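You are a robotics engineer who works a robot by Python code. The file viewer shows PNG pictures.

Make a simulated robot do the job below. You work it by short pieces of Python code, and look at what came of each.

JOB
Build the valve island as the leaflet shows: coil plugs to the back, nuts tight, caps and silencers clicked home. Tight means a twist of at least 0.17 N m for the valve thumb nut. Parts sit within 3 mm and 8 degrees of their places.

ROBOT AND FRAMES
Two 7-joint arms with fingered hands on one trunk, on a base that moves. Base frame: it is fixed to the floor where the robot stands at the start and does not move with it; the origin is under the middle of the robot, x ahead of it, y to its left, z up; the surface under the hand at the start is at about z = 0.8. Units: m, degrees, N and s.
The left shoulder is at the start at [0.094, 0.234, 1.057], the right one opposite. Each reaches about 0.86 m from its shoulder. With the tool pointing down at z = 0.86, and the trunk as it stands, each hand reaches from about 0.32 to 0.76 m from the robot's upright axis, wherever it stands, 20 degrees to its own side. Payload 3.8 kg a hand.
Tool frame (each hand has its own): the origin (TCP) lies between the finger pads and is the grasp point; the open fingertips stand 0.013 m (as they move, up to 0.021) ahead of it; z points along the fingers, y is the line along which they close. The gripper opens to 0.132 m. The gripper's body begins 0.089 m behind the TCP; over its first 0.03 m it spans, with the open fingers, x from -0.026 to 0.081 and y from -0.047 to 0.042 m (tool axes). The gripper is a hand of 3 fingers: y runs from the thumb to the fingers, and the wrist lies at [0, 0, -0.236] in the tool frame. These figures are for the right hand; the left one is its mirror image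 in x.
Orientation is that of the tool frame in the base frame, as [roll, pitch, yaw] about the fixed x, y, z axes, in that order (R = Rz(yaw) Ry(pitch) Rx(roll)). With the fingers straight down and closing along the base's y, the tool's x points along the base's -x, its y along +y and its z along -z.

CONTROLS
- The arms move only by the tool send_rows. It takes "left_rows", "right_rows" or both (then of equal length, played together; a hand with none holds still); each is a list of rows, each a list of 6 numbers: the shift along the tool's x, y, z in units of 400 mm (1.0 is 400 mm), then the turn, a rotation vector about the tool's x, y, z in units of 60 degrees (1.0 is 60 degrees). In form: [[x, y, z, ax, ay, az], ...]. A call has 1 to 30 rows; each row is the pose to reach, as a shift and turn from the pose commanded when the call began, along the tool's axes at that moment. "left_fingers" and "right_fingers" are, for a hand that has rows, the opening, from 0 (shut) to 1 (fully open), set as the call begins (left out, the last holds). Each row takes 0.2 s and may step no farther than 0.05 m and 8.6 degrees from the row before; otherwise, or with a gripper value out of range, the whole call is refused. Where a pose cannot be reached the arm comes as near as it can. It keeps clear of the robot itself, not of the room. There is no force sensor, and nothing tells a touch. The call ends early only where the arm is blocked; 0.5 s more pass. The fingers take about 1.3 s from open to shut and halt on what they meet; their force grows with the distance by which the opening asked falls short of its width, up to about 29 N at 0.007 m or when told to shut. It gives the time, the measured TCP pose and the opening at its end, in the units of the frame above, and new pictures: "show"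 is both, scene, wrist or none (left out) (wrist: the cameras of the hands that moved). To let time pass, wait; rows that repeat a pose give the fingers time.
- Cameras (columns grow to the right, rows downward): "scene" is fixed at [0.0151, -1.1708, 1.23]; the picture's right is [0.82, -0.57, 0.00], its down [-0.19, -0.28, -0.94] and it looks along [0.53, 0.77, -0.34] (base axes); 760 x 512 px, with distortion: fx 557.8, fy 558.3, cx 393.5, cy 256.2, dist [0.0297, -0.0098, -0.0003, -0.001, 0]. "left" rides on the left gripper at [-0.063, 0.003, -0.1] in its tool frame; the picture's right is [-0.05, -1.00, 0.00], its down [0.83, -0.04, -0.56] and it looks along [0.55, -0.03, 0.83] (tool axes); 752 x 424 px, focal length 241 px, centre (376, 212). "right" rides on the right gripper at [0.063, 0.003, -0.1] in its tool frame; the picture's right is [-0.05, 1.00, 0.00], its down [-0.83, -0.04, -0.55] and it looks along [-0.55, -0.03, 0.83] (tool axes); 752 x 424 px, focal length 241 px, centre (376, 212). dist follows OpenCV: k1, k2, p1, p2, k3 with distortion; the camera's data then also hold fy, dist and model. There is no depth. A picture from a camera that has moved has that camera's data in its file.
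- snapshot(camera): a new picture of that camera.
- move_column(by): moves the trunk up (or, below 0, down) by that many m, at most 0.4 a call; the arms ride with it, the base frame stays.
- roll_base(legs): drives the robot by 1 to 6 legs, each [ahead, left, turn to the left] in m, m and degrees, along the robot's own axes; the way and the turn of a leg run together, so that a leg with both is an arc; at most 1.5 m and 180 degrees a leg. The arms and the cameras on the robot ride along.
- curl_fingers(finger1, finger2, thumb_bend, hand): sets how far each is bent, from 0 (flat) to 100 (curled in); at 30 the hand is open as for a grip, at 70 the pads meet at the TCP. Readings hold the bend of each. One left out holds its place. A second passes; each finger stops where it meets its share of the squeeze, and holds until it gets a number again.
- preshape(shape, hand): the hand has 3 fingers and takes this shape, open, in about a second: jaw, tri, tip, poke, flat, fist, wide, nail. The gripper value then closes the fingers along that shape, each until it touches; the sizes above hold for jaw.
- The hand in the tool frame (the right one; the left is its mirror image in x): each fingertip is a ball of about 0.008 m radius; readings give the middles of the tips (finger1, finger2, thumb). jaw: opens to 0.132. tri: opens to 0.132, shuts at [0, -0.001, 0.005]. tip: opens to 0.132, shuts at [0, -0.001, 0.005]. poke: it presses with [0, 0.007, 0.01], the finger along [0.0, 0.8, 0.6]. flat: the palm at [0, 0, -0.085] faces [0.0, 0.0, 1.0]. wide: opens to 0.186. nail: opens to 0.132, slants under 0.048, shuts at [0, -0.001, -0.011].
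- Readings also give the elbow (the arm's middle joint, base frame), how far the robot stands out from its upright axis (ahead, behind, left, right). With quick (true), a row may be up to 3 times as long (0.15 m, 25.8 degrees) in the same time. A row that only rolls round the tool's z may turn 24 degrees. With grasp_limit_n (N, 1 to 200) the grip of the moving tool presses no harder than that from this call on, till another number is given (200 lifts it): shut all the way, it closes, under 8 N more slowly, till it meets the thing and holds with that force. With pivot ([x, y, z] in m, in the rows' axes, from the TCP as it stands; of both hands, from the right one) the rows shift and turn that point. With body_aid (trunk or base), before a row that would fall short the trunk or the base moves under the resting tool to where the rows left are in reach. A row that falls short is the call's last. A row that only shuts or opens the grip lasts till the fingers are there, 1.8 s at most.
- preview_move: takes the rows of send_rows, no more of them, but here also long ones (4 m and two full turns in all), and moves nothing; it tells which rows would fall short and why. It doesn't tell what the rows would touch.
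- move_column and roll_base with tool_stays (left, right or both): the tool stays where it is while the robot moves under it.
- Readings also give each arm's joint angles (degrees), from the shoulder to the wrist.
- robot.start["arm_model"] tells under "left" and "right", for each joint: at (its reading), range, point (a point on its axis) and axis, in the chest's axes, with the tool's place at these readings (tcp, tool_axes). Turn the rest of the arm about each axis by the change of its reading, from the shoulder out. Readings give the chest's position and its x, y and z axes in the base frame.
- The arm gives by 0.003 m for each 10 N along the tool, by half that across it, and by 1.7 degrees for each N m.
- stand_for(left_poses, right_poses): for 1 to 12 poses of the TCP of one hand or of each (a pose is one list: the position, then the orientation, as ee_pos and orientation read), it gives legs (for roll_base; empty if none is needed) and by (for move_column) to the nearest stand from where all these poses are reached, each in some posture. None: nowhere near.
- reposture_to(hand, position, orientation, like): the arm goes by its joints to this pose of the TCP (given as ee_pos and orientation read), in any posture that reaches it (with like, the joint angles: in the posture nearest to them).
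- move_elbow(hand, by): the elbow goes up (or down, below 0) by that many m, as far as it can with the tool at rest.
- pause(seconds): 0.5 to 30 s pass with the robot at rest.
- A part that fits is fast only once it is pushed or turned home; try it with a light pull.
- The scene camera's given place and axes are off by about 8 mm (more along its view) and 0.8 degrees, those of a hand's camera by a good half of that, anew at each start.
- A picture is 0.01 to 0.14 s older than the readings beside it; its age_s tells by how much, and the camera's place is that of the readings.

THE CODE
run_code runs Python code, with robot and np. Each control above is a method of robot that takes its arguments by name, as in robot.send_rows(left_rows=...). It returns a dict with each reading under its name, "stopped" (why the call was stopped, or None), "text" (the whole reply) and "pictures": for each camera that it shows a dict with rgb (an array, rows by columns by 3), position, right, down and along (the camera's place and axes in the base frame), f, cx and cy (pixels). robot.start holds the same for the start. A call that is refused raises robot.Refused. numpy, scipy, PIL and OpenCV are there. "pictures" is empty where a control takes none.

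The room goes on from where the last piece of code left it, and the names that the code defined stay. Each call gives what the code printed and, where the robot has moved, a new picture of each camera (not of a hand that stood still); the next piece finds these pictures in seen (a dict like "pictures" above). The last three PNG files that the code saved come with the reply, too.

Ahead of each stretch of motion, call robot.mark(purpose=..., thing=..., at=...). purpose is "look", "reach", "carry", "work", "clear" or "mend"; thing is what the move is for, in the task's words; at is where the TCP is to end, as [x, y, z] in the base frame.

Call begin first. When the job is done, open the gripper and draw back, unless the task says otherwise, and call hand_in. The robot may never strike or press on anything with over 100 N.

Request:
begin()

```text
The code runs in /workdir/runs/start0.
time_s: 0.0
left_ee_pos: [0.5201, 0.2475, 1.0362]
left_orientation: [180.0, 0.0, 180.0]
left_finger_gap: 0.1318
left_shape: jaw
left_bend: [30.0, 30.0, 30.0]
left_fingertips: [[-0.0114, 0.0739, 0.0051], [0.012, 0.0744, 0.0054], [0.0, -0.0745, 0.0042]]
left_joint angles: [121.1, 72.2, -56.0, 90.6, -75.6, 115.2, -38.7]
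left_elbow: [0.3295, 0.4371, 1.137]
right_ee_pos: [0.3306, -0.1698, 1.1268]
right_orientation: [180.0, 0.0, 179.9]
right_finger_gap: 0.1317
right_shape: jaw
right_bend: [30.0, 30.0, 30.0]
right_fingertips: [[0.0119, 0.0742, 0.0054], [-0.0117, 0.0738, 0.0055], [-0.0002, -0.0751, 0.0041]]
right_joint angles: [142.4, 74.3, -54.8, 114.1, 135.5, -115.2, -2.6]
right_elbow: [0.2992, -0.4307, 1.2198]
trunk travel left (down, up): [-0.35, 0.132]
robot x, y, heading: [-0.0012, 0.0031, -0.1]
stands out: [0.607, 0.28, 0.511, 0.501]
chest position: [0.0466, -0.0009, 1.0489]
chest axes: [[0.874, 0.0, -0.4859], [0.0, 1.0, 0.0], [0.4859, 0.0, 0.874]]
at 0 s; pictures: scene, right, left
```

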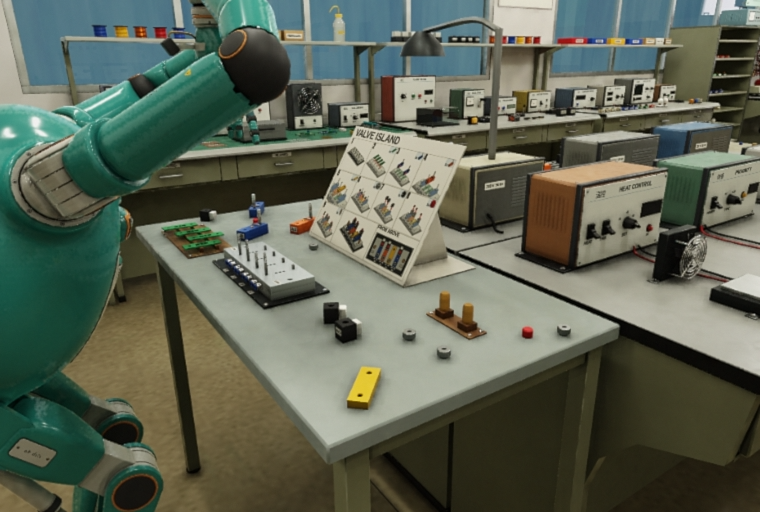

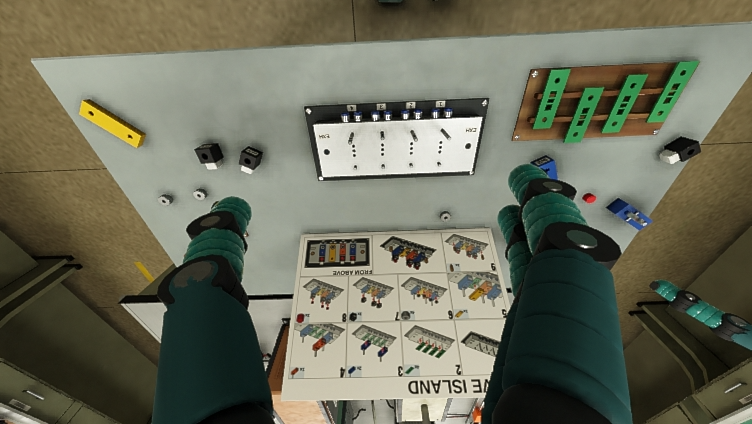

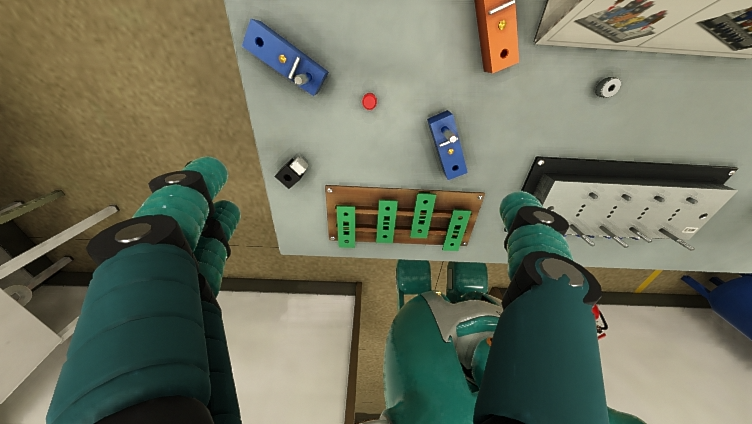

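```python
from PIL import Image
import cv2, os, json
print(robot.start.keys())
for k,v in robot.start['pictures'].items():
    print(k, {a:(b if a!='rgb' else b.shape) for a,b in v.items()})
print(robot.start['arm_model'])
def crop(p, box, s, name, rot=False):
    im = Image.fromarray(p['rgb'] if isinstance(p,dict) else p).crop(box)
    im = im.resize((int(im.width*s), int(im.height*s)), Image.LANCZOS)
    if rot: im = im.rotate(180)
    im.save(name)
P0=robot.start['pictures']
crop(P0['right'],(270,215,520,410),5,'a.png',True)
crop(P0['scene'],(300,115,480,295),6,'b.png')
crop(P0['scene'],(140,180,400,330),5,'c.png')
print(os.getcwd(), os.listdir('.'))
```

```text
dict_keys(['stopped', 'text', 'time_s', 'left_ee_pos', 'left_orientation', 'left_finger_gap', 'left_shape', 'left_bend', 'left_fingertips', 'left_joint angles', 'left_elbow', 'right_ee_pos', 'right_orientation', 'right_finger_gap', 'right_shape', 'right_bend', 'right_fingertips', 'right_joint angles', 'right_elbow', 'trunk travel left (down, up)', 'robot x, y, heading', 'stands out', 'chest position', 'chest axes', 'pictures', 'arm_model'])
scene {'position': array([ 0.0151, -1.1708,  1.23  ]), 'right': array([ 0.8227, -0.5684,  0.    ]), 'down': array([-0.1927, -0.2789, -0.9408]), 'along': array([ 0.5348,  0.774 , -0.3389]), 'f': 557.8, 'cx': 393.5, 'cy': 256.2, 'fy': 558.3, 'dist': array([ 0.0297, -0.0098, -0.0003, -0.001 ,  0.    ]), 'model': 'radial', 'age_s': 0.089, 'rgb': (512, 760, 3)}
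right {'position': array([ 0.2685, -0.1663,  1.2294]), 'right': array([5.290e-02, 9.986e-01, 4.000e-04]), 'down': array([ 0.8301, -0.0442,  0.5558]), 'along': array([ 0.5551, -0.0291, -0.8313]), 'f': 240.7, 'cx': 376.0, 'cy': 212.0, 'age_s': 0.047, 'rgb': (424, 752, 3)}
left {'position': array([0.5828, 0.2494, 1.137 ]), 'right': array([ 0.0538, -0.9985, -0.0023]), 'down': array([-0.8303, -0.0461,  0.5555]), 'along': array([-0.5547, -0.0279, -0.8316]), 'f': 240.7, 'cx': 376.0, 'cy': 212.0, 'age_s': 0.048, 'rgb': (424, 752, 3)}
{'left': {'at': [121.09, 72.23, -56.01, 90.55, -75.64, 115.16, -38.73], 'range': [[-66.0, 170.0], [-23.0, 147.0], [-147.0, 147.0], [2.0, 144.0], [-164.0, 164.0], [-115.0, 115.0], [-172.0, 172.0]], 'point': [[0.02, 0.1739, 0.0], [0.0375, 0.2338, 0.0296], [0.0849, 0.301, 0.0803], [0.2043, 0.4373, 0.2181], [0.2464, 0.3905, 0.2954], [0.3048, 0.2477, 0.4263], [0.3315, 0.2476, 0.3783]], 'axis': [[0.0, -0.9553, -0.2955], [-0.5164, -0.2531, 0.8181], [-0.4907, -0.6955, -0.5249], [0.8205, -0.1661, -0.547], [-0.2885, 0.7057, -0.6471], [0.6816, 0.626, 0.3789], [-0.486, 0.0002, 0.874]], 'slides': [False, False, False, False, False, False, False], 'tcp': [0.4197, 0.2476, 0.2198], 'tool_axes': [[-0.874, -0.0005, -0.486], [-0.0003, 1.0, -0.0004], [0.486, -0.0002, -0.874]]}, 'right': {'at': [142.41, 74.3, -54.79, 114.07, 135.48, -115.17, -2.6], 'range': [[-66.0, 170.0], [-23.0, 147.0], [-147.0, 147.0], [2.0, 144.0], [-164.0, 164.0], [-115.0, 115.0], [-172.0, 172.0]], 'point': [[0.02, -0.1739, 0.0], [0.0324, -0.2321, 0.0349], [0.0645, -0.2974, 0.0987], [0.1381, -0.4294, 0.2689], [0.1304, -0.3533, 0.3328], [0.0959, -0.1703, 0.4122], [0.1226, -0.1703, 0.3641]], 'axis': [[0.0, -0.9553, 0.2955], [0.7924, -0.1803, -0.5827], [0.3312, -0.6751, 0.6592], [-0.9428, -0.2652, 0.2021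], [-0.1702, 0.9039, 0.3925], [0.8733, -0.0462, 0.485], [0.4856, 0.0006, -0.8742]], 'slides': [False, False, False, False, False, False, False], 'tcp': [0.2107, -0.1702, 0.2056], 'tool_axes': [[-0.8742, 0.0009, -0.4856], [0.0005, 1.0, 0.0009], [0.4856, 0.0006, -0.8742]]}}
/workdir/runs/start0 ['now.json', '.link', '.new', 'a.png', '.mark', 'c.png', '.shown', 'printed.txt', 'pics', 'b.png']
at 0 s; pictures: a.png, b.png, c.png
```

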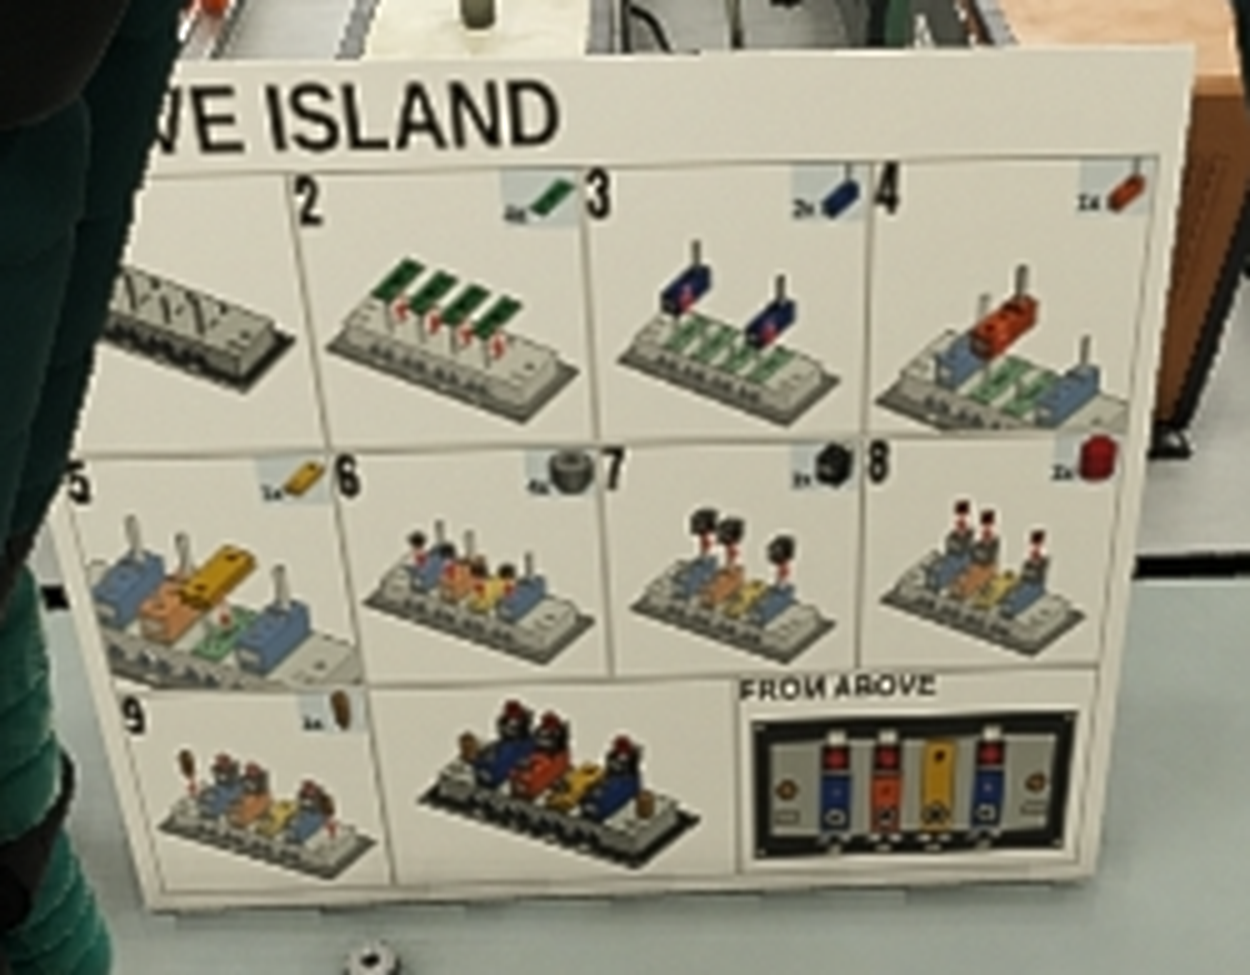

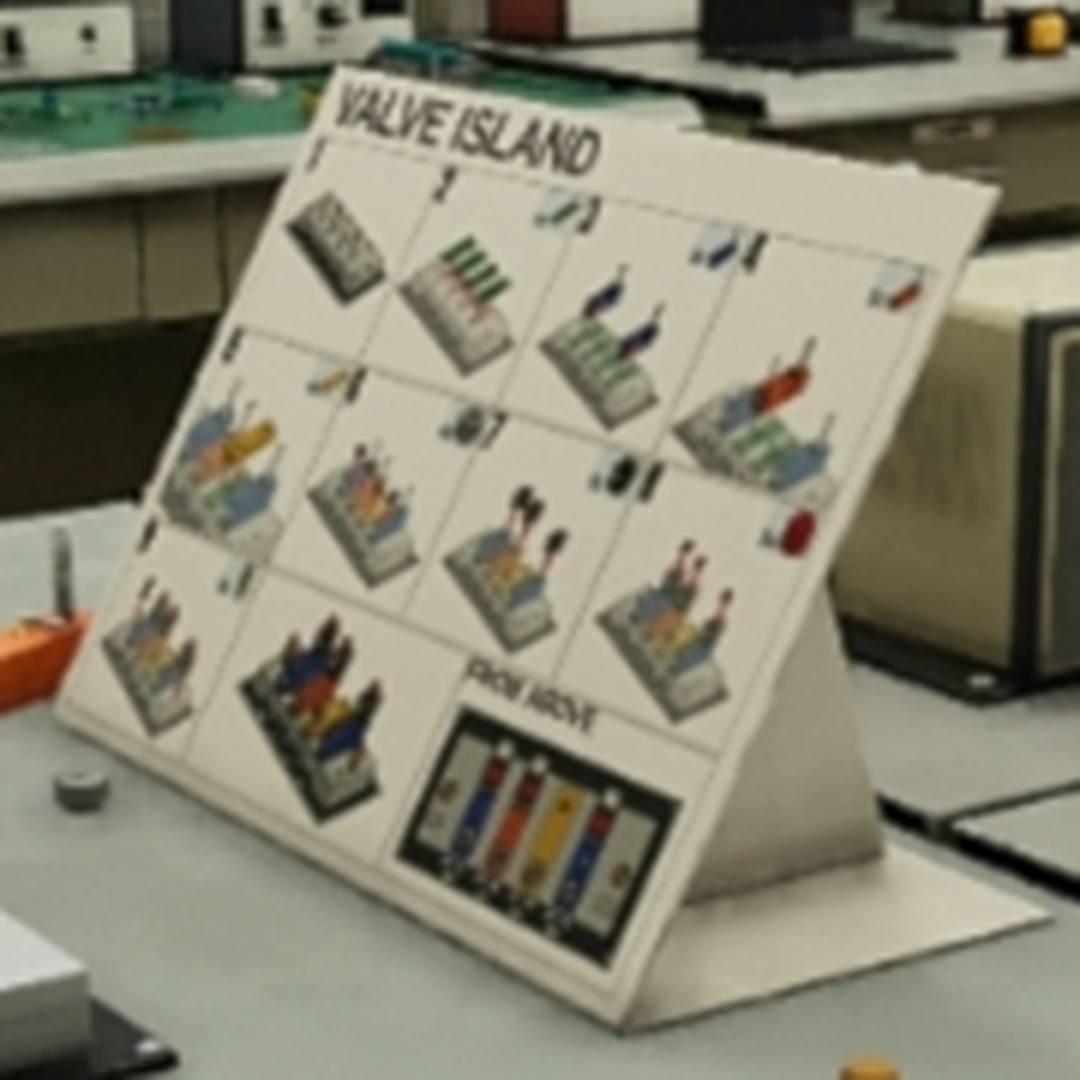

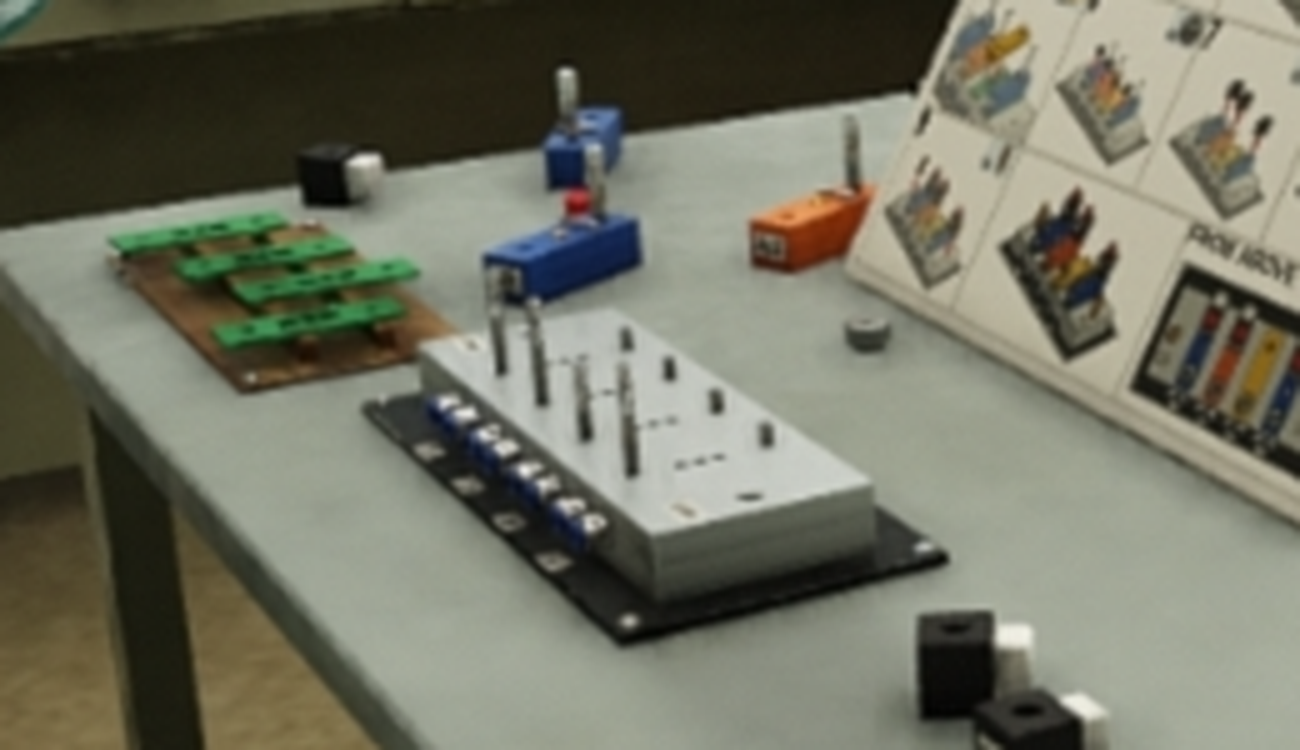

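```python
crop(P0['right'],(290,85,510,235),6,'a.png',True)
crop(P0['left'],(220,0,560,270),4,'b.png')
crop(P0['scene'],(300,270,600,420),4.5,'c.png')
print(os.listdir('pics')); print(open('now.json').read()[:1500])
```

```text
['001_scene.png', '001_right.png', '000_scene.png', '000_left.json', '001_right.json', '000_left.png', '000_scene.json', '000_right.png', '001_left.png', '001_left.json', '001_scene.json', '000_right.json']
{"scene": "pics/001_scene", "right": "pics/001_right", "left": "pics/001_left"}
at 0 s; pictures: a.png, b.png, c.png
```

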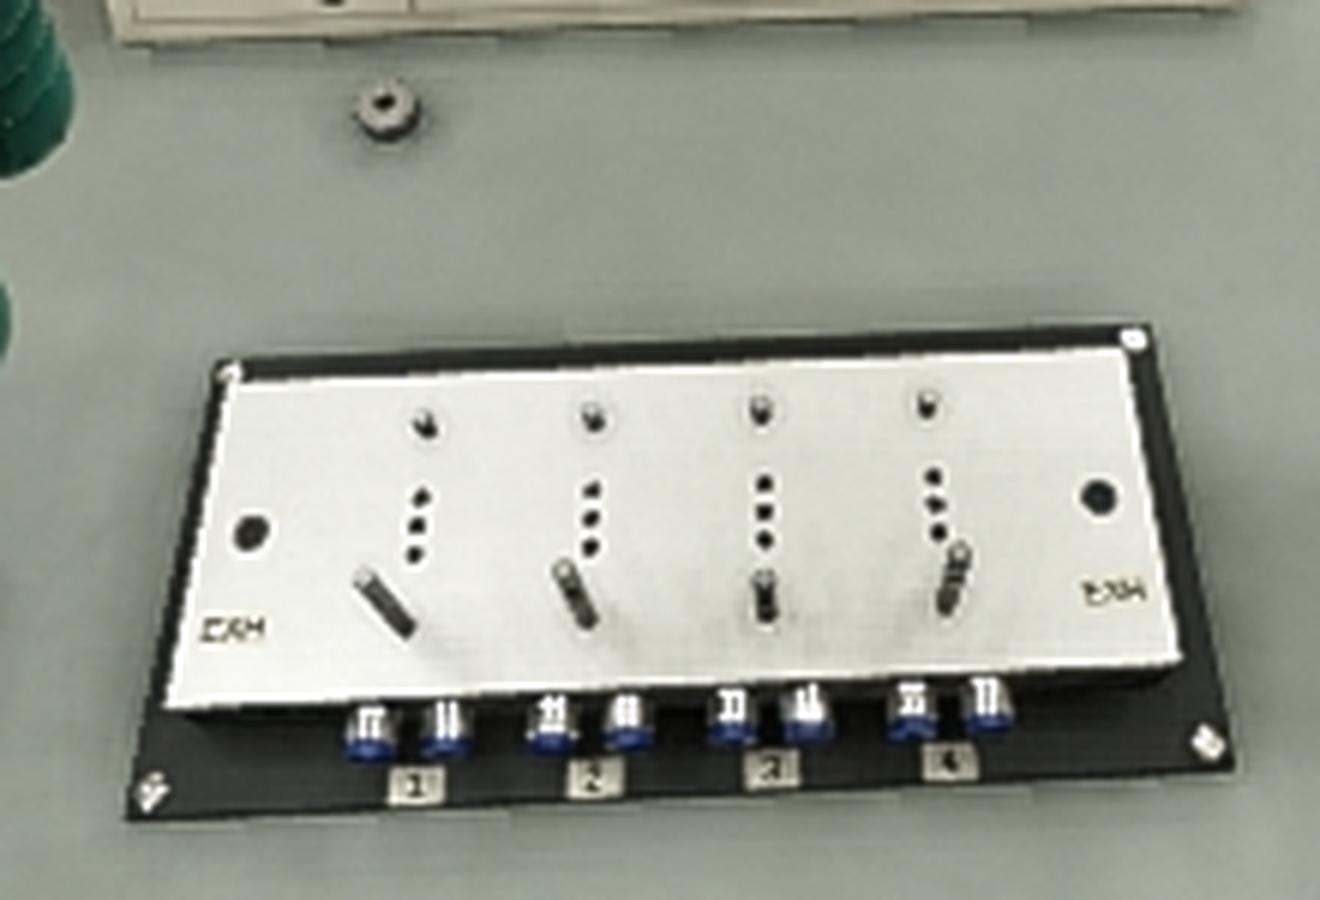

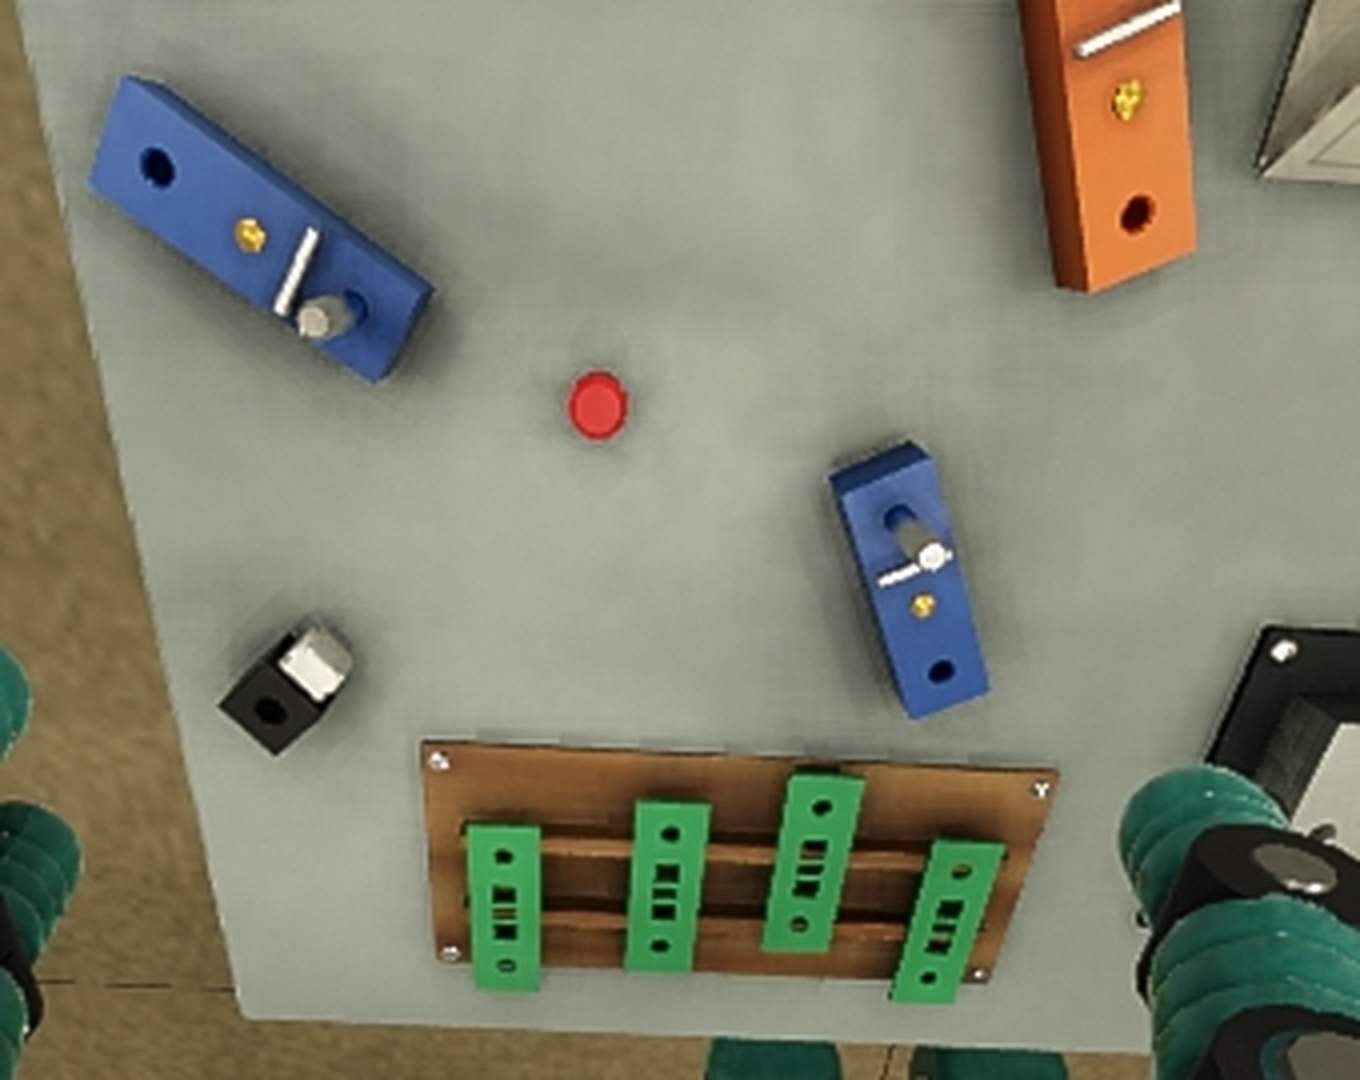

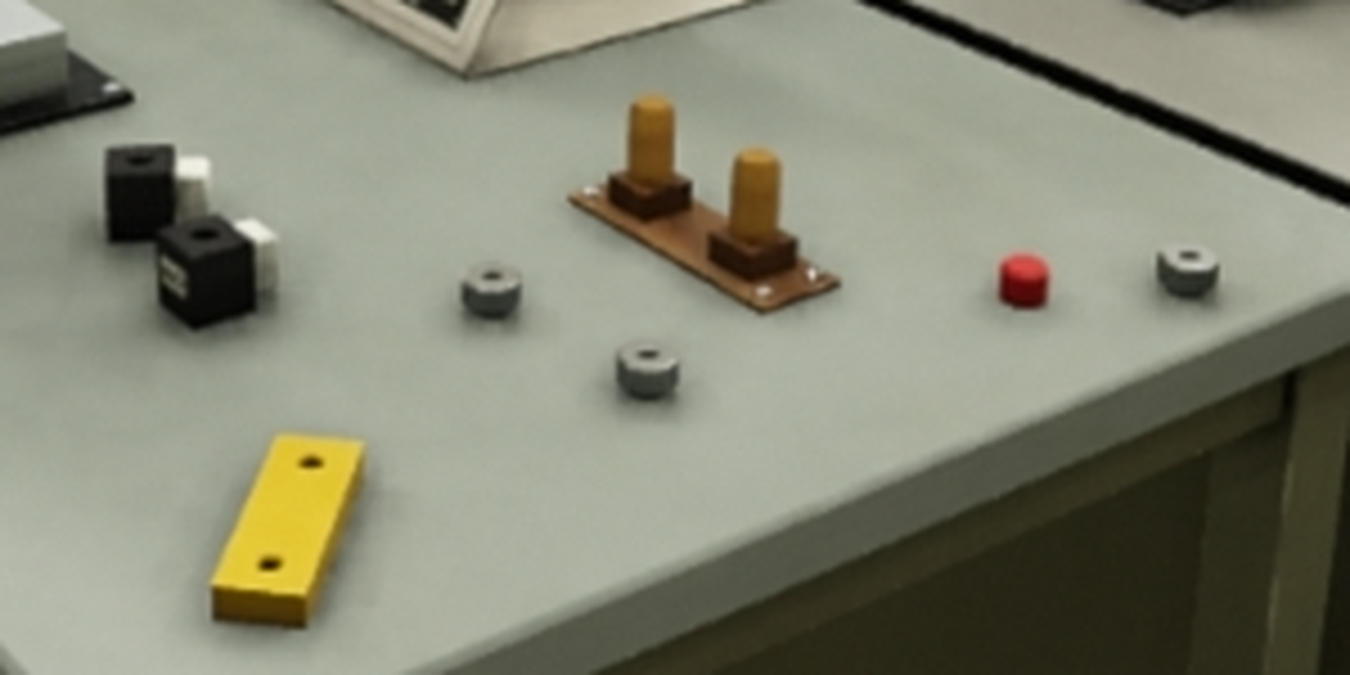

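```python
from scipy.spatial.transform import Rotation as Rot
from scipy.optimize import least_squares
np.set_printoptions(precision=4, suppress=True, linewidth=150)
def ray(p,u,v):
    if 'dist' in p:
        K=np.array([[p['f'],0,p['cx']],[0,p['fy'],p['cy']],[0,0,1]])
        x,y=cv2.undistortPoints(np.array([[[u,v]]],float),K,np.array(p['dist']))[0,0]
    else:
        x=(u-p['cx'])/p['f']; y=(v-p['cy'])/p['f']
    d=np.array(p['along'])+x*np.array(p['right'])+y*np.array(p['down'])
    return np.array(p['position']), d/np.linalg.norm(d)
def onz(p,u,v,z):
    o,d=ray(p,u,v); return o+d*(z-o[2])/d[2]
def proj(p,X):
    X=np.asarray(X,float); d=X-np.array(p['position'])
    x=d@np.array(p['right']); y=d@np.array(p['down']); z=d@np.array(p['along'])
    x=x/z; y=y/z
    if 'dist' in p:
        k1,k2,p1,p2,k3=p['dist']; r2=x*x+y*y; c=1+k1*r2+k2*r2*r2
        x,y=x*c+2*p1*x*y+p2*(r2+2*x*x), y*c+p1*(r2+2*y*y)+2*p2*x*y
        return np.stack([p['f']*x+p['cx'],p['fy']*y+p['cy']],-1)
    return np.stack([p['f']*x+p['cx'],p['f']*y+p['cy']],-1)
def tri(obs):
    A=np.zeros((3,3));b=np.zeros(3)
    for p,u,v in obs:
        o,d=ray(p,u,v); M=np.eye(3)-np.outer(d,d); A+=M;b+=M@o
    X=np.linalg.solve(A,b)
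    return X,[np.round(proj(p,X)-[u,v],1) for p,u,v in obs]
S,Rr,L=P0['scene'],P0['right'],P0['left']
def ra(x,y): return (510-x/6-.5,235-y/6-.5)
def sc(x,y): return (140+x/5-.5,180+y/5-.5)
def lb(x,y): return (220+x/4-.5,y/4-.5)
print('top front right',tri([(Rr,*ra(1183,660)),(S,*sc(655,535))]))
print('top back right',tri([(Rr,*ra(1122,348)),(S,*sc(873,482))]))
print('top front left',tri([(Rr,*ra(165,707)),(S,*sc(420,347))]))
print('plate FR',tri([(Rr,*ra(1207,741)),(S,*sc(628,621))]))
print('plate BR',tri([(Rr,*ra(1133,338)),(S,*sc(925,547))]))
print('plate BL',tri([(Rr,*ra(229,372)),(L,*lb(1283,650))]))
print('plate BR',tri([(Rr,*ra(1133,338)),(L,733,171.5)]))
print('nut',tri([(Rr,*ra(385,103)),(L,610,88),(S,*sc(868,322))]))
print('stud top4',tri([(Rr,*ra(960,550)),(S,*sc(624,362)),(L,692,248)]))
print('stud top1',tri([(Rr,*ra(364,577)),(S,*sc(494,270)),(L,593,244)]))
print('stud base4',tri([(Rr,*ra(945,608)),(S,*sc(632,474))]))
print('stud base1',tri([(Rr,*ra(408,630)),(S,*sc(501,374))]))
print('pin top4',tri([(Rr,*ra(927,400)),(S,*sc(766,424))]))
print('pin top1',tri([(Rr,*ra(424,417)),(S,*sc(626,329))]))
print('cap',tri([(Rr,590,198),(L,*lb(598,405)),(S,*sc(577,195))]))
crop(L,(500,60,752,270),5,'a.png')
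crop(Rr,(500,40,720,250),5,'b.png',True)
crop(Rr,(60,80,280,240),5,'c.png',True)
```

```text
top front right (array([ 0.362 , -0.273 ,  0.8337]), [array([-0.1,  1.2]), array([-0.9,  0.3])])
top back right (array([ 0.4514, -0.2724,  0.8341]), [array([-0.1,  0.4]), array([-0.3,  0.2])])
top front left (array([ 0.3659, -0.0035,  0.8286]), [array([-0.6,  1.5]), array([-1. ,  0.2])])
plate FR (array([ 0.346 , -0.2822,  0.8074]), [array([-0.1,  1. ]), array([-0.8,  0.2])])
plate BR (array([ 0.4667, -0.2835,  0.8076]), [array([-0. ,  0.3]), array([-0.2,  0.1])])
plate BL (array([0.4659, 0.0055, 0.8095]), [array([ 1.2, -1.4]), array([ 2.2, -1.5])])
plate BR (array([ 0.4648, -0.2825,  0.8087]), [array([ 0.2, -0.4]), array([ 1. , -0.3])])
nut (array([ 0.5656, -0.0356,  0.812 ]), [array([-0.1, -1.1]), array([ 3.9, -4.1]), array([-1.3, -0.2])])
stud top4 (array([ 0.378, -0.211,  0.88 ]), [array([-0.1, -0. ]), array([-1.6, -0.2]), array([ 1.9, -1.6])])
stud top1 (array([ 0.379 , -0.0666,  0.8798]), [array([-0.2, -0.1]), array([-2.1, -0.6]), array([ 1.8, -2.7])])
stud base4 (array([ 0.3788, -0.2114,  0.8336]), [array([-0.2,  1.1]), array([-0.8,  0.3])])
stud base1 (array([ 0.3807, -0.0662,  0.8316]), [array([-0.2,  0.8]), array([-0.6,  0.1])])
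pin top4 (array([ 0.4353, -0.2116,  0.842 ]), [array([-0.1,  0.9]), array([-0.6,  0.3])])
pin top1 (array([ 0.4374, -0.0672,  0.8412]), [array([-0.1,  0.5]), array([-0.3,  0.1])])
cap (array([0.536 , 0.2534, 0.8105]), [array([ 1.2, -0.6]), array([ 2.3, -4.2]), array([-1.3, -0.1])])
at 0 s; pictures: a.png, b.png, c.png
```

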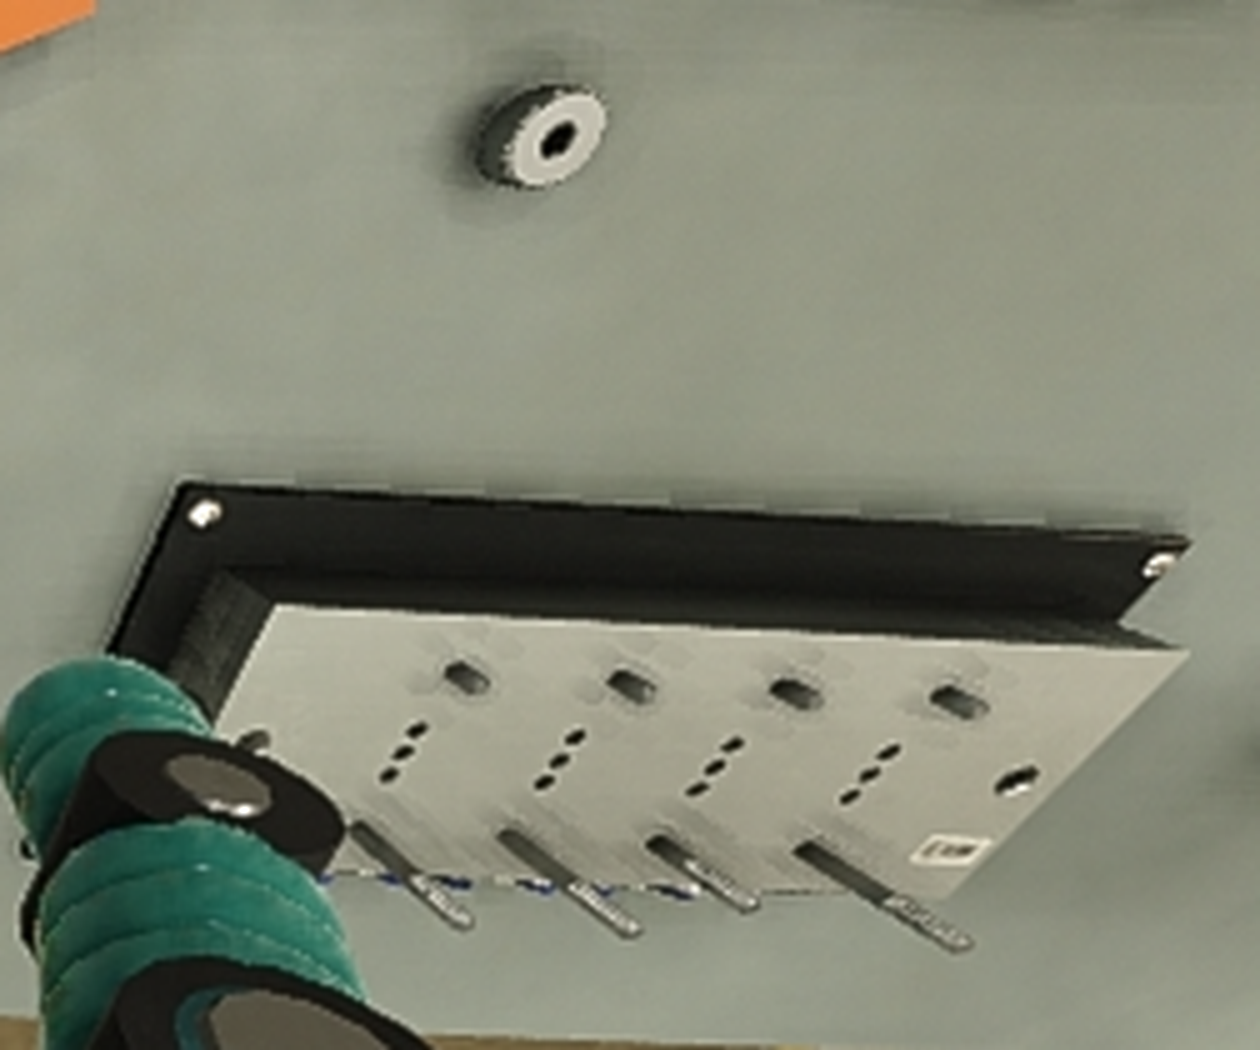

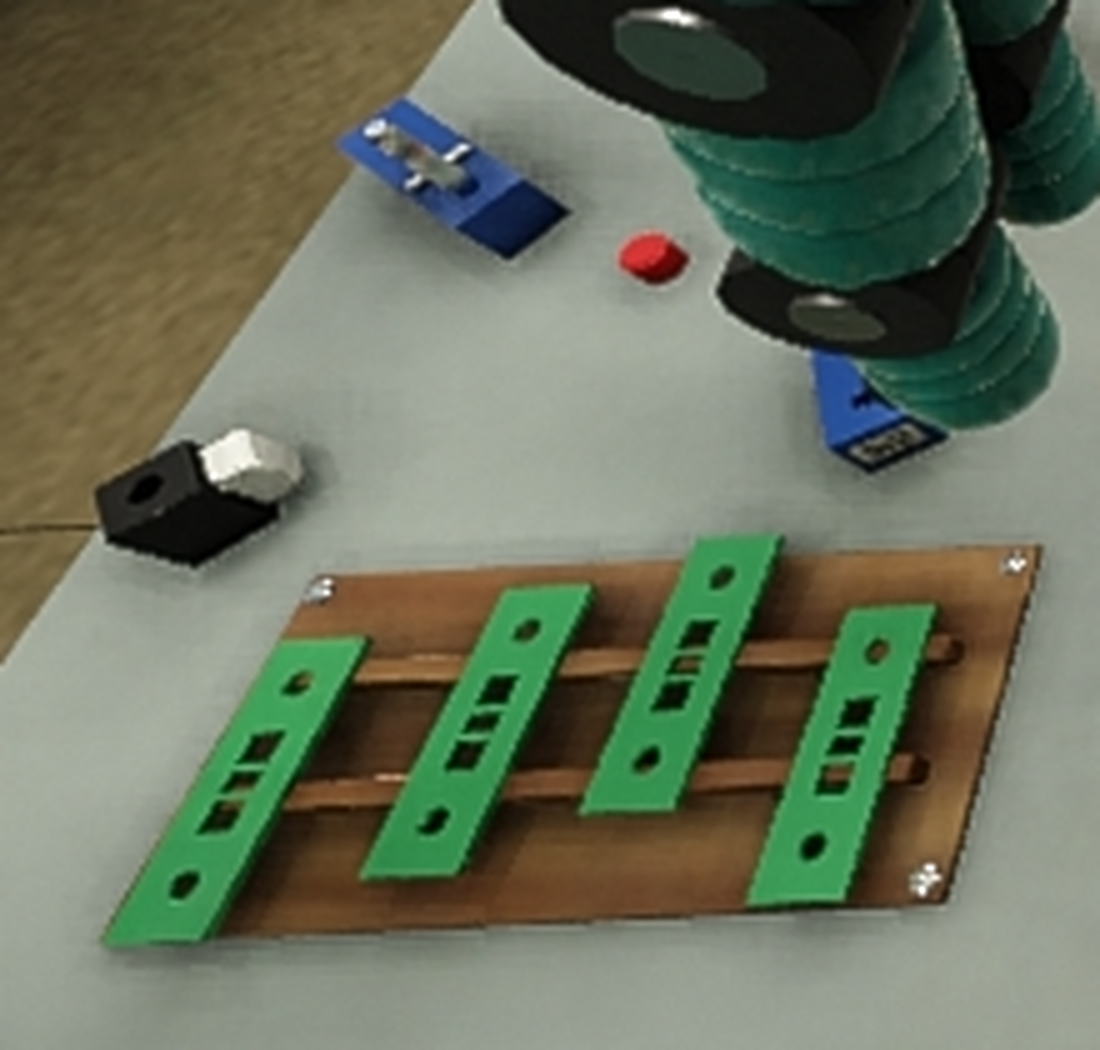

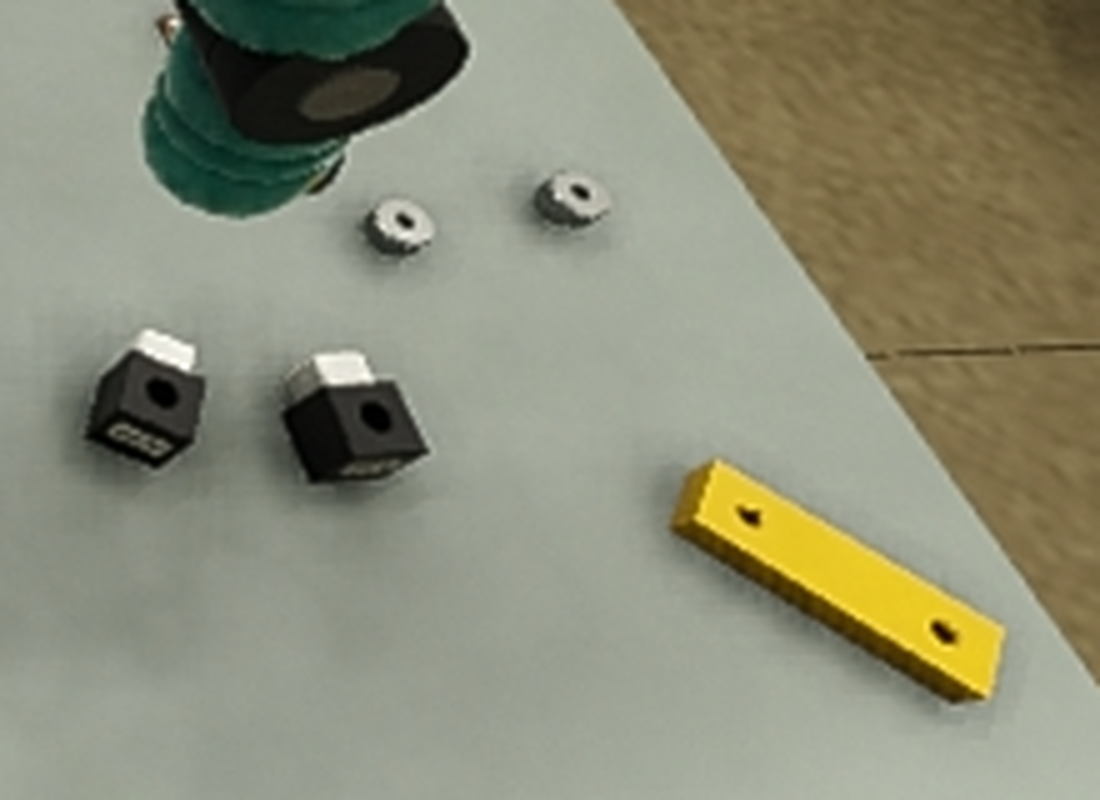

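```python
import time
def rb(x,y): return (720-x/5-.5,250-y/5-.5)
def rc(x,y): return (280-x/5-.5,240-y/5-.5)
def la(x,y): return (500+x/5-.5,60+y/5-.5)
def sd(x,y): return (300+x/4.5-.5,270+y/4.5-.5)
OB={
'tFR':[('R',ra(1183,660)),('S',sc(655,535))],
'tBR':[('R',ra(1122,348)),('S',sc(873,482)),('L',la(1188,651))],
'tBL':[('R',ra(232,380)),('S',sc(612,310)),('L',la(277,604))],
'tFL':[('R',ra(165,707)),('S',sc(420,347))],
'sFR':[('R',ra(1207,741)),('S',sc(628,621))],
'sBR':[('R',ra(1133,338)),('S',sc(925,547)),('L',la(1160,566))],
'sBL':[('R',ra(229,372)),('L',la(205,513))],
'sFL':[('R',ra(152,792)),('S',sc(381,402))],
'nut0':[('R',ra(385,103)),('L',la(558,139)),('S',sc(868,322))],
'st4':[('R',ra(960,550)),('S',sc(624,362)),('L',la(963,943))],
'st3':[('R',ra(764,578)),('S',sc(580,358)),('L',la(750,903))],
'st2':[('R',ra(563,570)),('S',sc(533,300)),('L',la(633,929))],
'st1':[('R',ra(364,577)),('S',sc(494,270)),('L',la(465,921))],
'exR':[('R',ra(1099,497)),('S',sc(749,496)),('L',la(1017,779))],
'cap0':[('R',rb(645,254)),('L',lb(598,405)),('S',sc(577,195))],
'g1f':[('R',rb(812,846)),('L',lb(929,977))],'g1b':[('R',rb(877,651)),('L',lb(961,871))],
'g2f':[('R',rb(647,759)),('L',lb(799,924))],'g2b':[('R',rb(721,576)),('L',lb(822,807))],
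'g3f':[('R',rb(432,822)),('L',lb(660,945))],'g3b':[('R',rb(526,630)),('L',lb(670,834))],
'g4f':[('R',rb(183,886)),('L',lb(507,965))],'g4b':[('R',rb(297,683)),('L',lb(504,856))],
'wBL':[('R',rb(319,589)),('L',lb(438,761))],'wBR':[('R',rb(1014,563)),('L',lb(1040,790))],'wFR':[('R',rb(925,879)),('L',lb(980,974)),('S',sc(250,378))],
'coil0':[('R',rb(146,489)),('L',lb(271,711))],
'vB2tube':[('R',rb(376,129)),('L',lb(317,320)),('S',sc(567,72))],
'vB1tube':[('L',lb(932,556)),('S',sc(595,148))],
'coil1':[('R',rc(162,392)),('S',sd(141,158))],'coil2':[('R',rc(375,416)),('S',sd(204,234))],
'nut1':[('R',rc(405,220)),('S',sd(492,276))],'nut2':[('R',rc(580,191)),('S',sd(647,355))],
'blA':[('R',rc(749,515)),('S',sd(311,462))],'blB':[('R',rc(944,632)),('S',sd(269,564))],
}
for i,(pts_r,pts_l) in enumerate([([(421,497),(417,525),(414,554)],[(417,730),(403,752),(388,775)]),([(593,489),(591,518),(590,547)],[(575,737),(560,760),(544,783)]),([(764,483),(764,511),(765,540)],[(732,744),(715,767),(697,790)]),([(933,476),(936,504),(938,532)],[(888,751),(869,774),(850,797)])]):
    for j in range(3): OB[f'p{i+1}{j}']=[('R',ra(*pts_r[j])),('L',la(*pts_l[j]))]
def adj(p,d):
    q=dict(p); M=np.array([p['right'],p['down'],p['along']]).T
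    u,_,vt=np.linalg.svd(M); M=u@vt
    q['position']=np.array(p['position'])+M@d[:3]
    M2=M@Rot.from_rotvec(d[3:6]).as_matrix()
    q['right'],q['down'],q['along']=M2.T
    return q
C0={'S':S,'R':Rr,'L':L}; names=list(OB)
X0=np.array([tri([(C0[c],*uv) for c,uv in OB[n]])[0] for n in names])
def res(x):
    cams={c:adj(C0[c],x[6*i:6*i+6]) for i,c in enumerate('SRL')}
    X=x[18:].reshape(-1,3); r=[]
    for n,Xi in zip(names,X):
        for c,uv in OB[n]: r+=list((proj(cams[c],Xi)-uv)/0.3)
    for i,s in enumerate([1,.55,.55]):
        r+=list(x[6*i:6*i+3]/(0.005*s))+list(x[6*i+3:6*i+6]/(0.008*s))
    # level constraints
    for grp in ([n for n in names if n[0]=='p' or n[0]=='t' or n=='exR'],[n for n in names if n[0]=='g'],['nut0','nut1','nut2'],['coil0','coil1','coil2']):
        z=np.array([X[names.index(n),2] for n in grp]); r+=list((z-z.mean())/0.0002)
    return np.array(r)
sol=least_squares(res,np.r_[np.zeros(18),X0.ravel()],loss='soft_l1')
print(sol.x[:18].reshape(3,6), np.sqrt(np.mean(sol.fun**2)))
W={n:X for n,X in zip(names,sol.x[18:].reshape(-1,3))}
for n in names: print(n,W[n])
CAL={'scene':sol.x[0:6].copy(),'right':sol.x[6:12].copy(),'left':sol.x[12:18].copy()}
```

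```text
[[-0.0017  0.0006 -0.0022  0.0045 -0.0039  0.0001]
 [ 0.0019  0.0002  0.0003  0.0034  0.0058 -0.005 ]
 [ 0.0015 -0.0001 -0.0002  0.0042 -0.0003  0.0038]] 0.5889856980590185
tFR [ 0.3592 -0.2679  0.8378]
tBR [ 0.4484 -0.2666  0.8378]
tBL [ 0.4497 -0.0046  0.8377]
tFL [ 0.3597 -0.0036  0.8377]
sFR [ 0.3436 -0.2772  0.8109]
sBR [ 0.4634 -0.278   0.8117]
sBL [0.4651 0.0072 0.8115]
sFL [0.3444 0.0072 0.81  ]
nut0 [ 0.5629 -0.0322  0.8171]
st4 [ 0.3766 -0.2069  0.8831]
st3 [ 0.3765 -0.1591  0.8689]
st2 [ 0.3766 -0.1115  0.8827]
st1 [ 0.3771 -0.0636  0.8825]
exR [ 0.4039 -0.253   0.8378]
cap0 [0.5331 0.2543 0.8147]
g1f [0.3162 0.1045 0.8227]
g1b [0.3718 0.1041 0.8227]
g2f [0.3425 0.1643 0.8227]
g2b [0.3985 0.1643 0.8227]
g3f [0.3279 0.2211 0.8227]
g3b [0.3836 0.2209 0.8227]
g4f [0.3141 0.2852 0.8227]
g4b [0.3701 0.2856 0.8228]
wBL [0.4044 0.3112 0.8099]
wBR [0.4026 0.0759 0.8084]
wFR [0.3073 0.0759 0.8087]
coil0 [0.4338 0.3631 0.8335]
vB2tube [0.5573 0.3225 0.8695]
vB1tube [0.5078 0.1589 0.8682]
coil1 [ 0.4157 -0.3932  0.8335]
coil2 [ 0.4036 -0.4628  0.8335]
nut1 [ 0.4871 -0.5219  0.8172]
nut2 [ 0.4967 -0.5974  0.8171]
blA [ 0.3695 -0.5883  0.8153]
blB [ 0.33   -0.6284  0.8152]
p10 [ 0.4122 -0.0638  0.8378]
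p11 [ 0.4044 -0.0636  0.8378]
p12 [ 0.3962 -0.0635  0.8378]
p20 [ 0.4122 -0.1116  0.8378]
p21 [ 0.4041 -0.1116  0.8378]
p22 [ 0.3959 -0.1116  0.8379]
p30 [ 0.4119 -0.1594  0.8378]
p31 [ 0.404  -0.1594  0.8378]
p32 [ 0.3957 -0.1594  0.8378]
p40 [ 0.4119 -0.2071  0.8378]
p41 [ 0.4038 -0.2073  0.8378]
p42 [ 0.3957 -0.2072  0.8379]
at 0 s; pictures: none, as the robot has not moved
```

```python
import pickle
def Rof(o): return Rot.from_euler('xyz',o,degrees=True)
def down(yaw=0): return Rof([180,0,180+yaw])
ST={'last':robot.start}
CMD={h:[np.array(robot.start[h+'_ee_pos'],float),down(0)] for h in ('left','right')}
LOG=[]   # all pictures with readings
def meas(h,r=None):
    r=r or ST['last']; return np.array(r[h+'_ee_pos'],float), Rof(r[h+'_orientation'])
def keep(r,tag=''):
    for c,p in r.get('pictures',{}).items():
        q=dict(p); q['cam']=c; q['tag']=tag; q['rd']={k:v for k,v in (r if 'left_ee_pos' in r else ST['last']).items() if k not in('pictures','text','arm_model')}
        LOG.append(q)
keep(robot.start,'start')
def dense(h,wps,blend):
    # wps: list of (pos,Rot or None); returns dense positions, rotations
    P=[CMD[h][0]]; Rs=[CMD[h][1]]
    for w in wps:
        P.append(np.array(w[0],float)); Rs.append(w[1] if len(w)>1 and w[1] is not None else Rs[-1])
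    # 6D coordinates: position + accumulated rotvec (base axes) relative to start
    V=[np.zeros(3)]
    for a,b in zip(Rs[:-1],Rs[1:]): V.append(V[-1]+(b*a.inv()).as_rotvec())
    # exact end rotation by correction
    Q=[np.r_[p,v*0.3] for p,v in zip(P,V)]
    pts=[Q[0]]
    for i in range(1,len(Q)-1):
        a,b,c=Q[i-1],Q[i],Q[i+1]
        bl=blend[i-1] if hasattr(blend,'__len__') else blend
        la_=np.linalg.norm(b-a); lc=np.linalg.norm(c-b)
        r1=min(bl,la_*(0.5 if i>1 else 0.8)); r2=min(bl,lc*(0.5 if i<len(Q)-2 else 0.8))
        s=b+(a-b)/max(la_,1e-9)*r1; e=b+(c-b)/max(lc,1e-9)*r2
        for t in np.linspace(0,1,21): pts.append((1-t)**2*s+2*t*(1-t)*b+t*t*e)
    pts.append(Q[-1]); pts=np.array(pts)
    return pts,Rs[0],Rs[-1]
def timing(Ltot,v,n=None,acc=None):
    # trapezoid steps
    if n is None:
        n=1
        while True:
            w=np.minimum(np.minimum(np.arange(1,n+1),np.arange(n,0,-1))/2.5,1)
            if w.sum()*v>=Ltot or n>=30: break
            n+=1
    w=np.minimum(np.minimum(np.arange(1,n+1),np.arange(n,0,-1))/2.5,1)
    return np.cumsum(w)/w.sum()
def plan(h,wps,v=0.035,blend=0.04,n=None):
    pts,R0,R1=dense(h,wps,blend)
    d=np.diff(pts,axis=0); seg=np.maximum(np.linalg.norm(d[:,:3],axis=1),np.linalg.norm(d[:,3:],axis=1))
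    s=np.r_[0,np.cumsum(seg)]
    fr=timing(s[-1],v,n)
    out=[]
    Rend=Rot.from_rotvec(pts[-1,3:]/0.3)*R0; corr=(R1*Rend.inv()).as_rotvec()
    for f in fr:
        q=np.array([np.interp(f*s[-1],s,pts[:,k]) for k in range(6)]) if s[-1]>1e-9 else pts[-1]
        out.append((q[:3],Rot.from_rotvec(corr*f)*Rot.from_rotvec(q[3:]/0.3)*R0))
    return out
def torows(h,poses):
    p0,R0=CMD[h]
    return [[float(a) for a in np.r_[R0.inv().apply(p-p0)/0.4,np.degrees((R0.inv()*R).as_rotvec())/60]] for p,R in poses]
def show(r,hands=('left','right')):
    for h in hands:
        p,R=meas(h,r)
        print(h,'pos',p,'ori',r[h+'_orientation'],'err mm',np.round((p-CMD[h][0])*1000,1),'deg',np.round(np.degrees((R*CMD[h][1].inv()).as_rotvec()),2),'gap',r[h+'_finger_gap'],'J',r[h+'_joint angles'])
    print('t',r['time_s'],'stopped',r['stopped'],'chest',r['chest position'])
def send(left=None,right=None,lf=None,rf=None,pics='wrist',tag='',quiet=False,**kw):
    a={}
    n=max(len(x) for x in (left,right) if x is not None)
    for h,ps,f in (('left',left,lf),('right',right,rf)):
        if ps is not None:
            ps=list(ps)+[ps[-1]]*(n-len(ps))
            a[h+'_rows']=torows(h,ps)
            if f is not None: a[h+'_fingers']=float(np.clip(f/0.132,0,1))
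    if pics: a['show']=pics
    r=robot.send_rows(**a,**kw); ST['last']=r
    hs=[]
    for h,ps in (('left',left),('right',right)):
        if ps is not None: CMD[h]=[ps[-1][0].copy(),ps[-1][1]]; hs.append(h)
    keep(r,tag)
    if r['stopped']: print('STOPPED',r['text'])
    if not quiet: show(r,hs)
    return r
def preview(h,poses):
    r=robot.preview_move(**{h+'_rows':torows(h,poses)}); print(r['text'])
pl=plan('left',[((0.344,0.104,0.93),down(0)),((0.344,0.104,0.821),down(0)),((0.344,0.104,0.91),down(0)),((0.404,-0.207,0.91),down(0)),((0.404,-0.207,0.845),down(0))],v=0.045)
print(len(pl)); preview('left',pl)
pr=plan('right',[((0.35,-0.608,0.95),down(45)),((0.35,-0.608,0.815),down(45))]); print(len(pr)); preview('right',pr)
```

```text
19
left hand would fall short: row 14, 15, 16, 17, 18, 19 (row 14: the arm would meet the other arm; short by 0.02 m and 0.0 degrees; another posture of the arm reaches the last pose; with body_aid the robot looks for a place from which the rows are in reach)
left fingertips at the last pose, as now bent (base frame): [[0.416, -0.133, 0.841], [0.392, -0.133, 0.841], [0.404, -0.282, 0.842]]
19
every row is in reach
right fingertips at the last pose, as now bent (base frame): [[0.289, -0.564, 0.809], [0.306, -0.547, 0.809], [0.403, -0.661, 0.81]]
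at 0 s; pictures: scene
```

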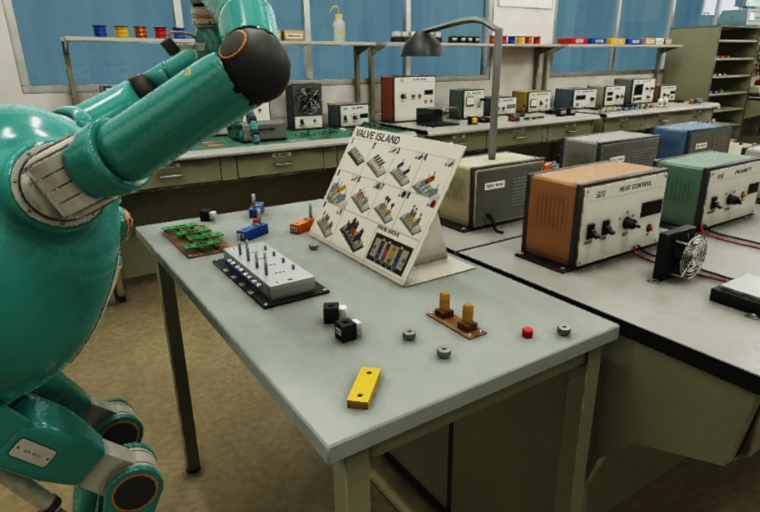

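```python
robot.mark(purpose='reach',thing='gasket 1 (right hand goes on to wait over the blank plate)',at=[0.344,0.104,0.91])
pr=plan('right',[((0.35,-0.608,0.95),down(45))],v=0.042)
pl=plan('left',[((0.344,0.104,0.91),down(0))],n=len(pr))
r=send(pl,pr,lf=0.046,rf=0.046,pics='both',tag='g1_above')
print(r['text'])
```

```text
left pos [0.3449 0.1037 0.9116] ori [180.0, 0.0, 180.0] err mm [ 0.9 -0.3  1.6] deg [0. 0. 0.] gap 0.0451 J [125.2, 65.3, -70.4, 134.1, -70.8, 89.2, 7.6]
right pos [ 0.3504 -0.6084  0.9483] ori [179.7, 0.1, -134.9] err mm [ 0.4 -0.4 -1.7] deg [0.28 0.14 0.1 ] gap 0.0468 J [112.3, 126.4, -81.1, 91.6, 107.3, -95.8, -142.9]
t 3.1 stopped None chest [0.047, -0.0002, 1.048]
time_s: 3.1
left_ee_pos: [0.3449, 0.1037, 0.9116]
left_orientation: [180.0, 0.0, 180.0]
left_finger_gap: 0.0451
left_shape: jaw
left_bend: [56.0, 56.0, 56.0]
left_fingertips: [[-0.0115, 0.0289, 0.005], [0.0124, 0.0304, 0.0055], [0.0007, -0.0318, 0.0035]]
left_joint angles: [125.2, 65.3, -70.4, 134.1, -70.8, 89.2, 7.6]
left_elbow: [0.3553, 0.4028, 1.1424]
right_ee_pos: [0.3504, -0.6084, 0.9483]
right_orientation: [179.7, 0.1, -134.9]
right_finger_gap: 0.0468
right_shape: jaw
right_bend: [56.0, 56.0, 56.0]
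right_fingertips: [[0.0127, 0.0318, 0.0053], [-0.0117, 0.031, 0.0046], [0.0002, -0.0325, 0.0046]]
right_joint angles: [112.3, 126.4, -81.1, 91.6, 107.3, -95.8, -142.9]
right_elbow: [0.0631, -0.5448, 1.1516]
left joints allow a turn about the tool's z of: [180.0, -170.0]
right joints allow a turn about the tool's z of: [320.0, -30.0]
trunk travel left (down, up): [-0.35, 0.132]
robot x, y, heading: [-0.0012, 0.0031, -0.1]
stands out: [0.432, 0.28, 0.464, 0.676]
chest position: [0.047, -0.0002, 1.048]
chest axes: [[0.8729, 0.0, -0.4879], [0.0, 1.0, 0.0], [0.4879, 0.0, 0.8729]]
at 3 s; pictures: scene, right, left
```

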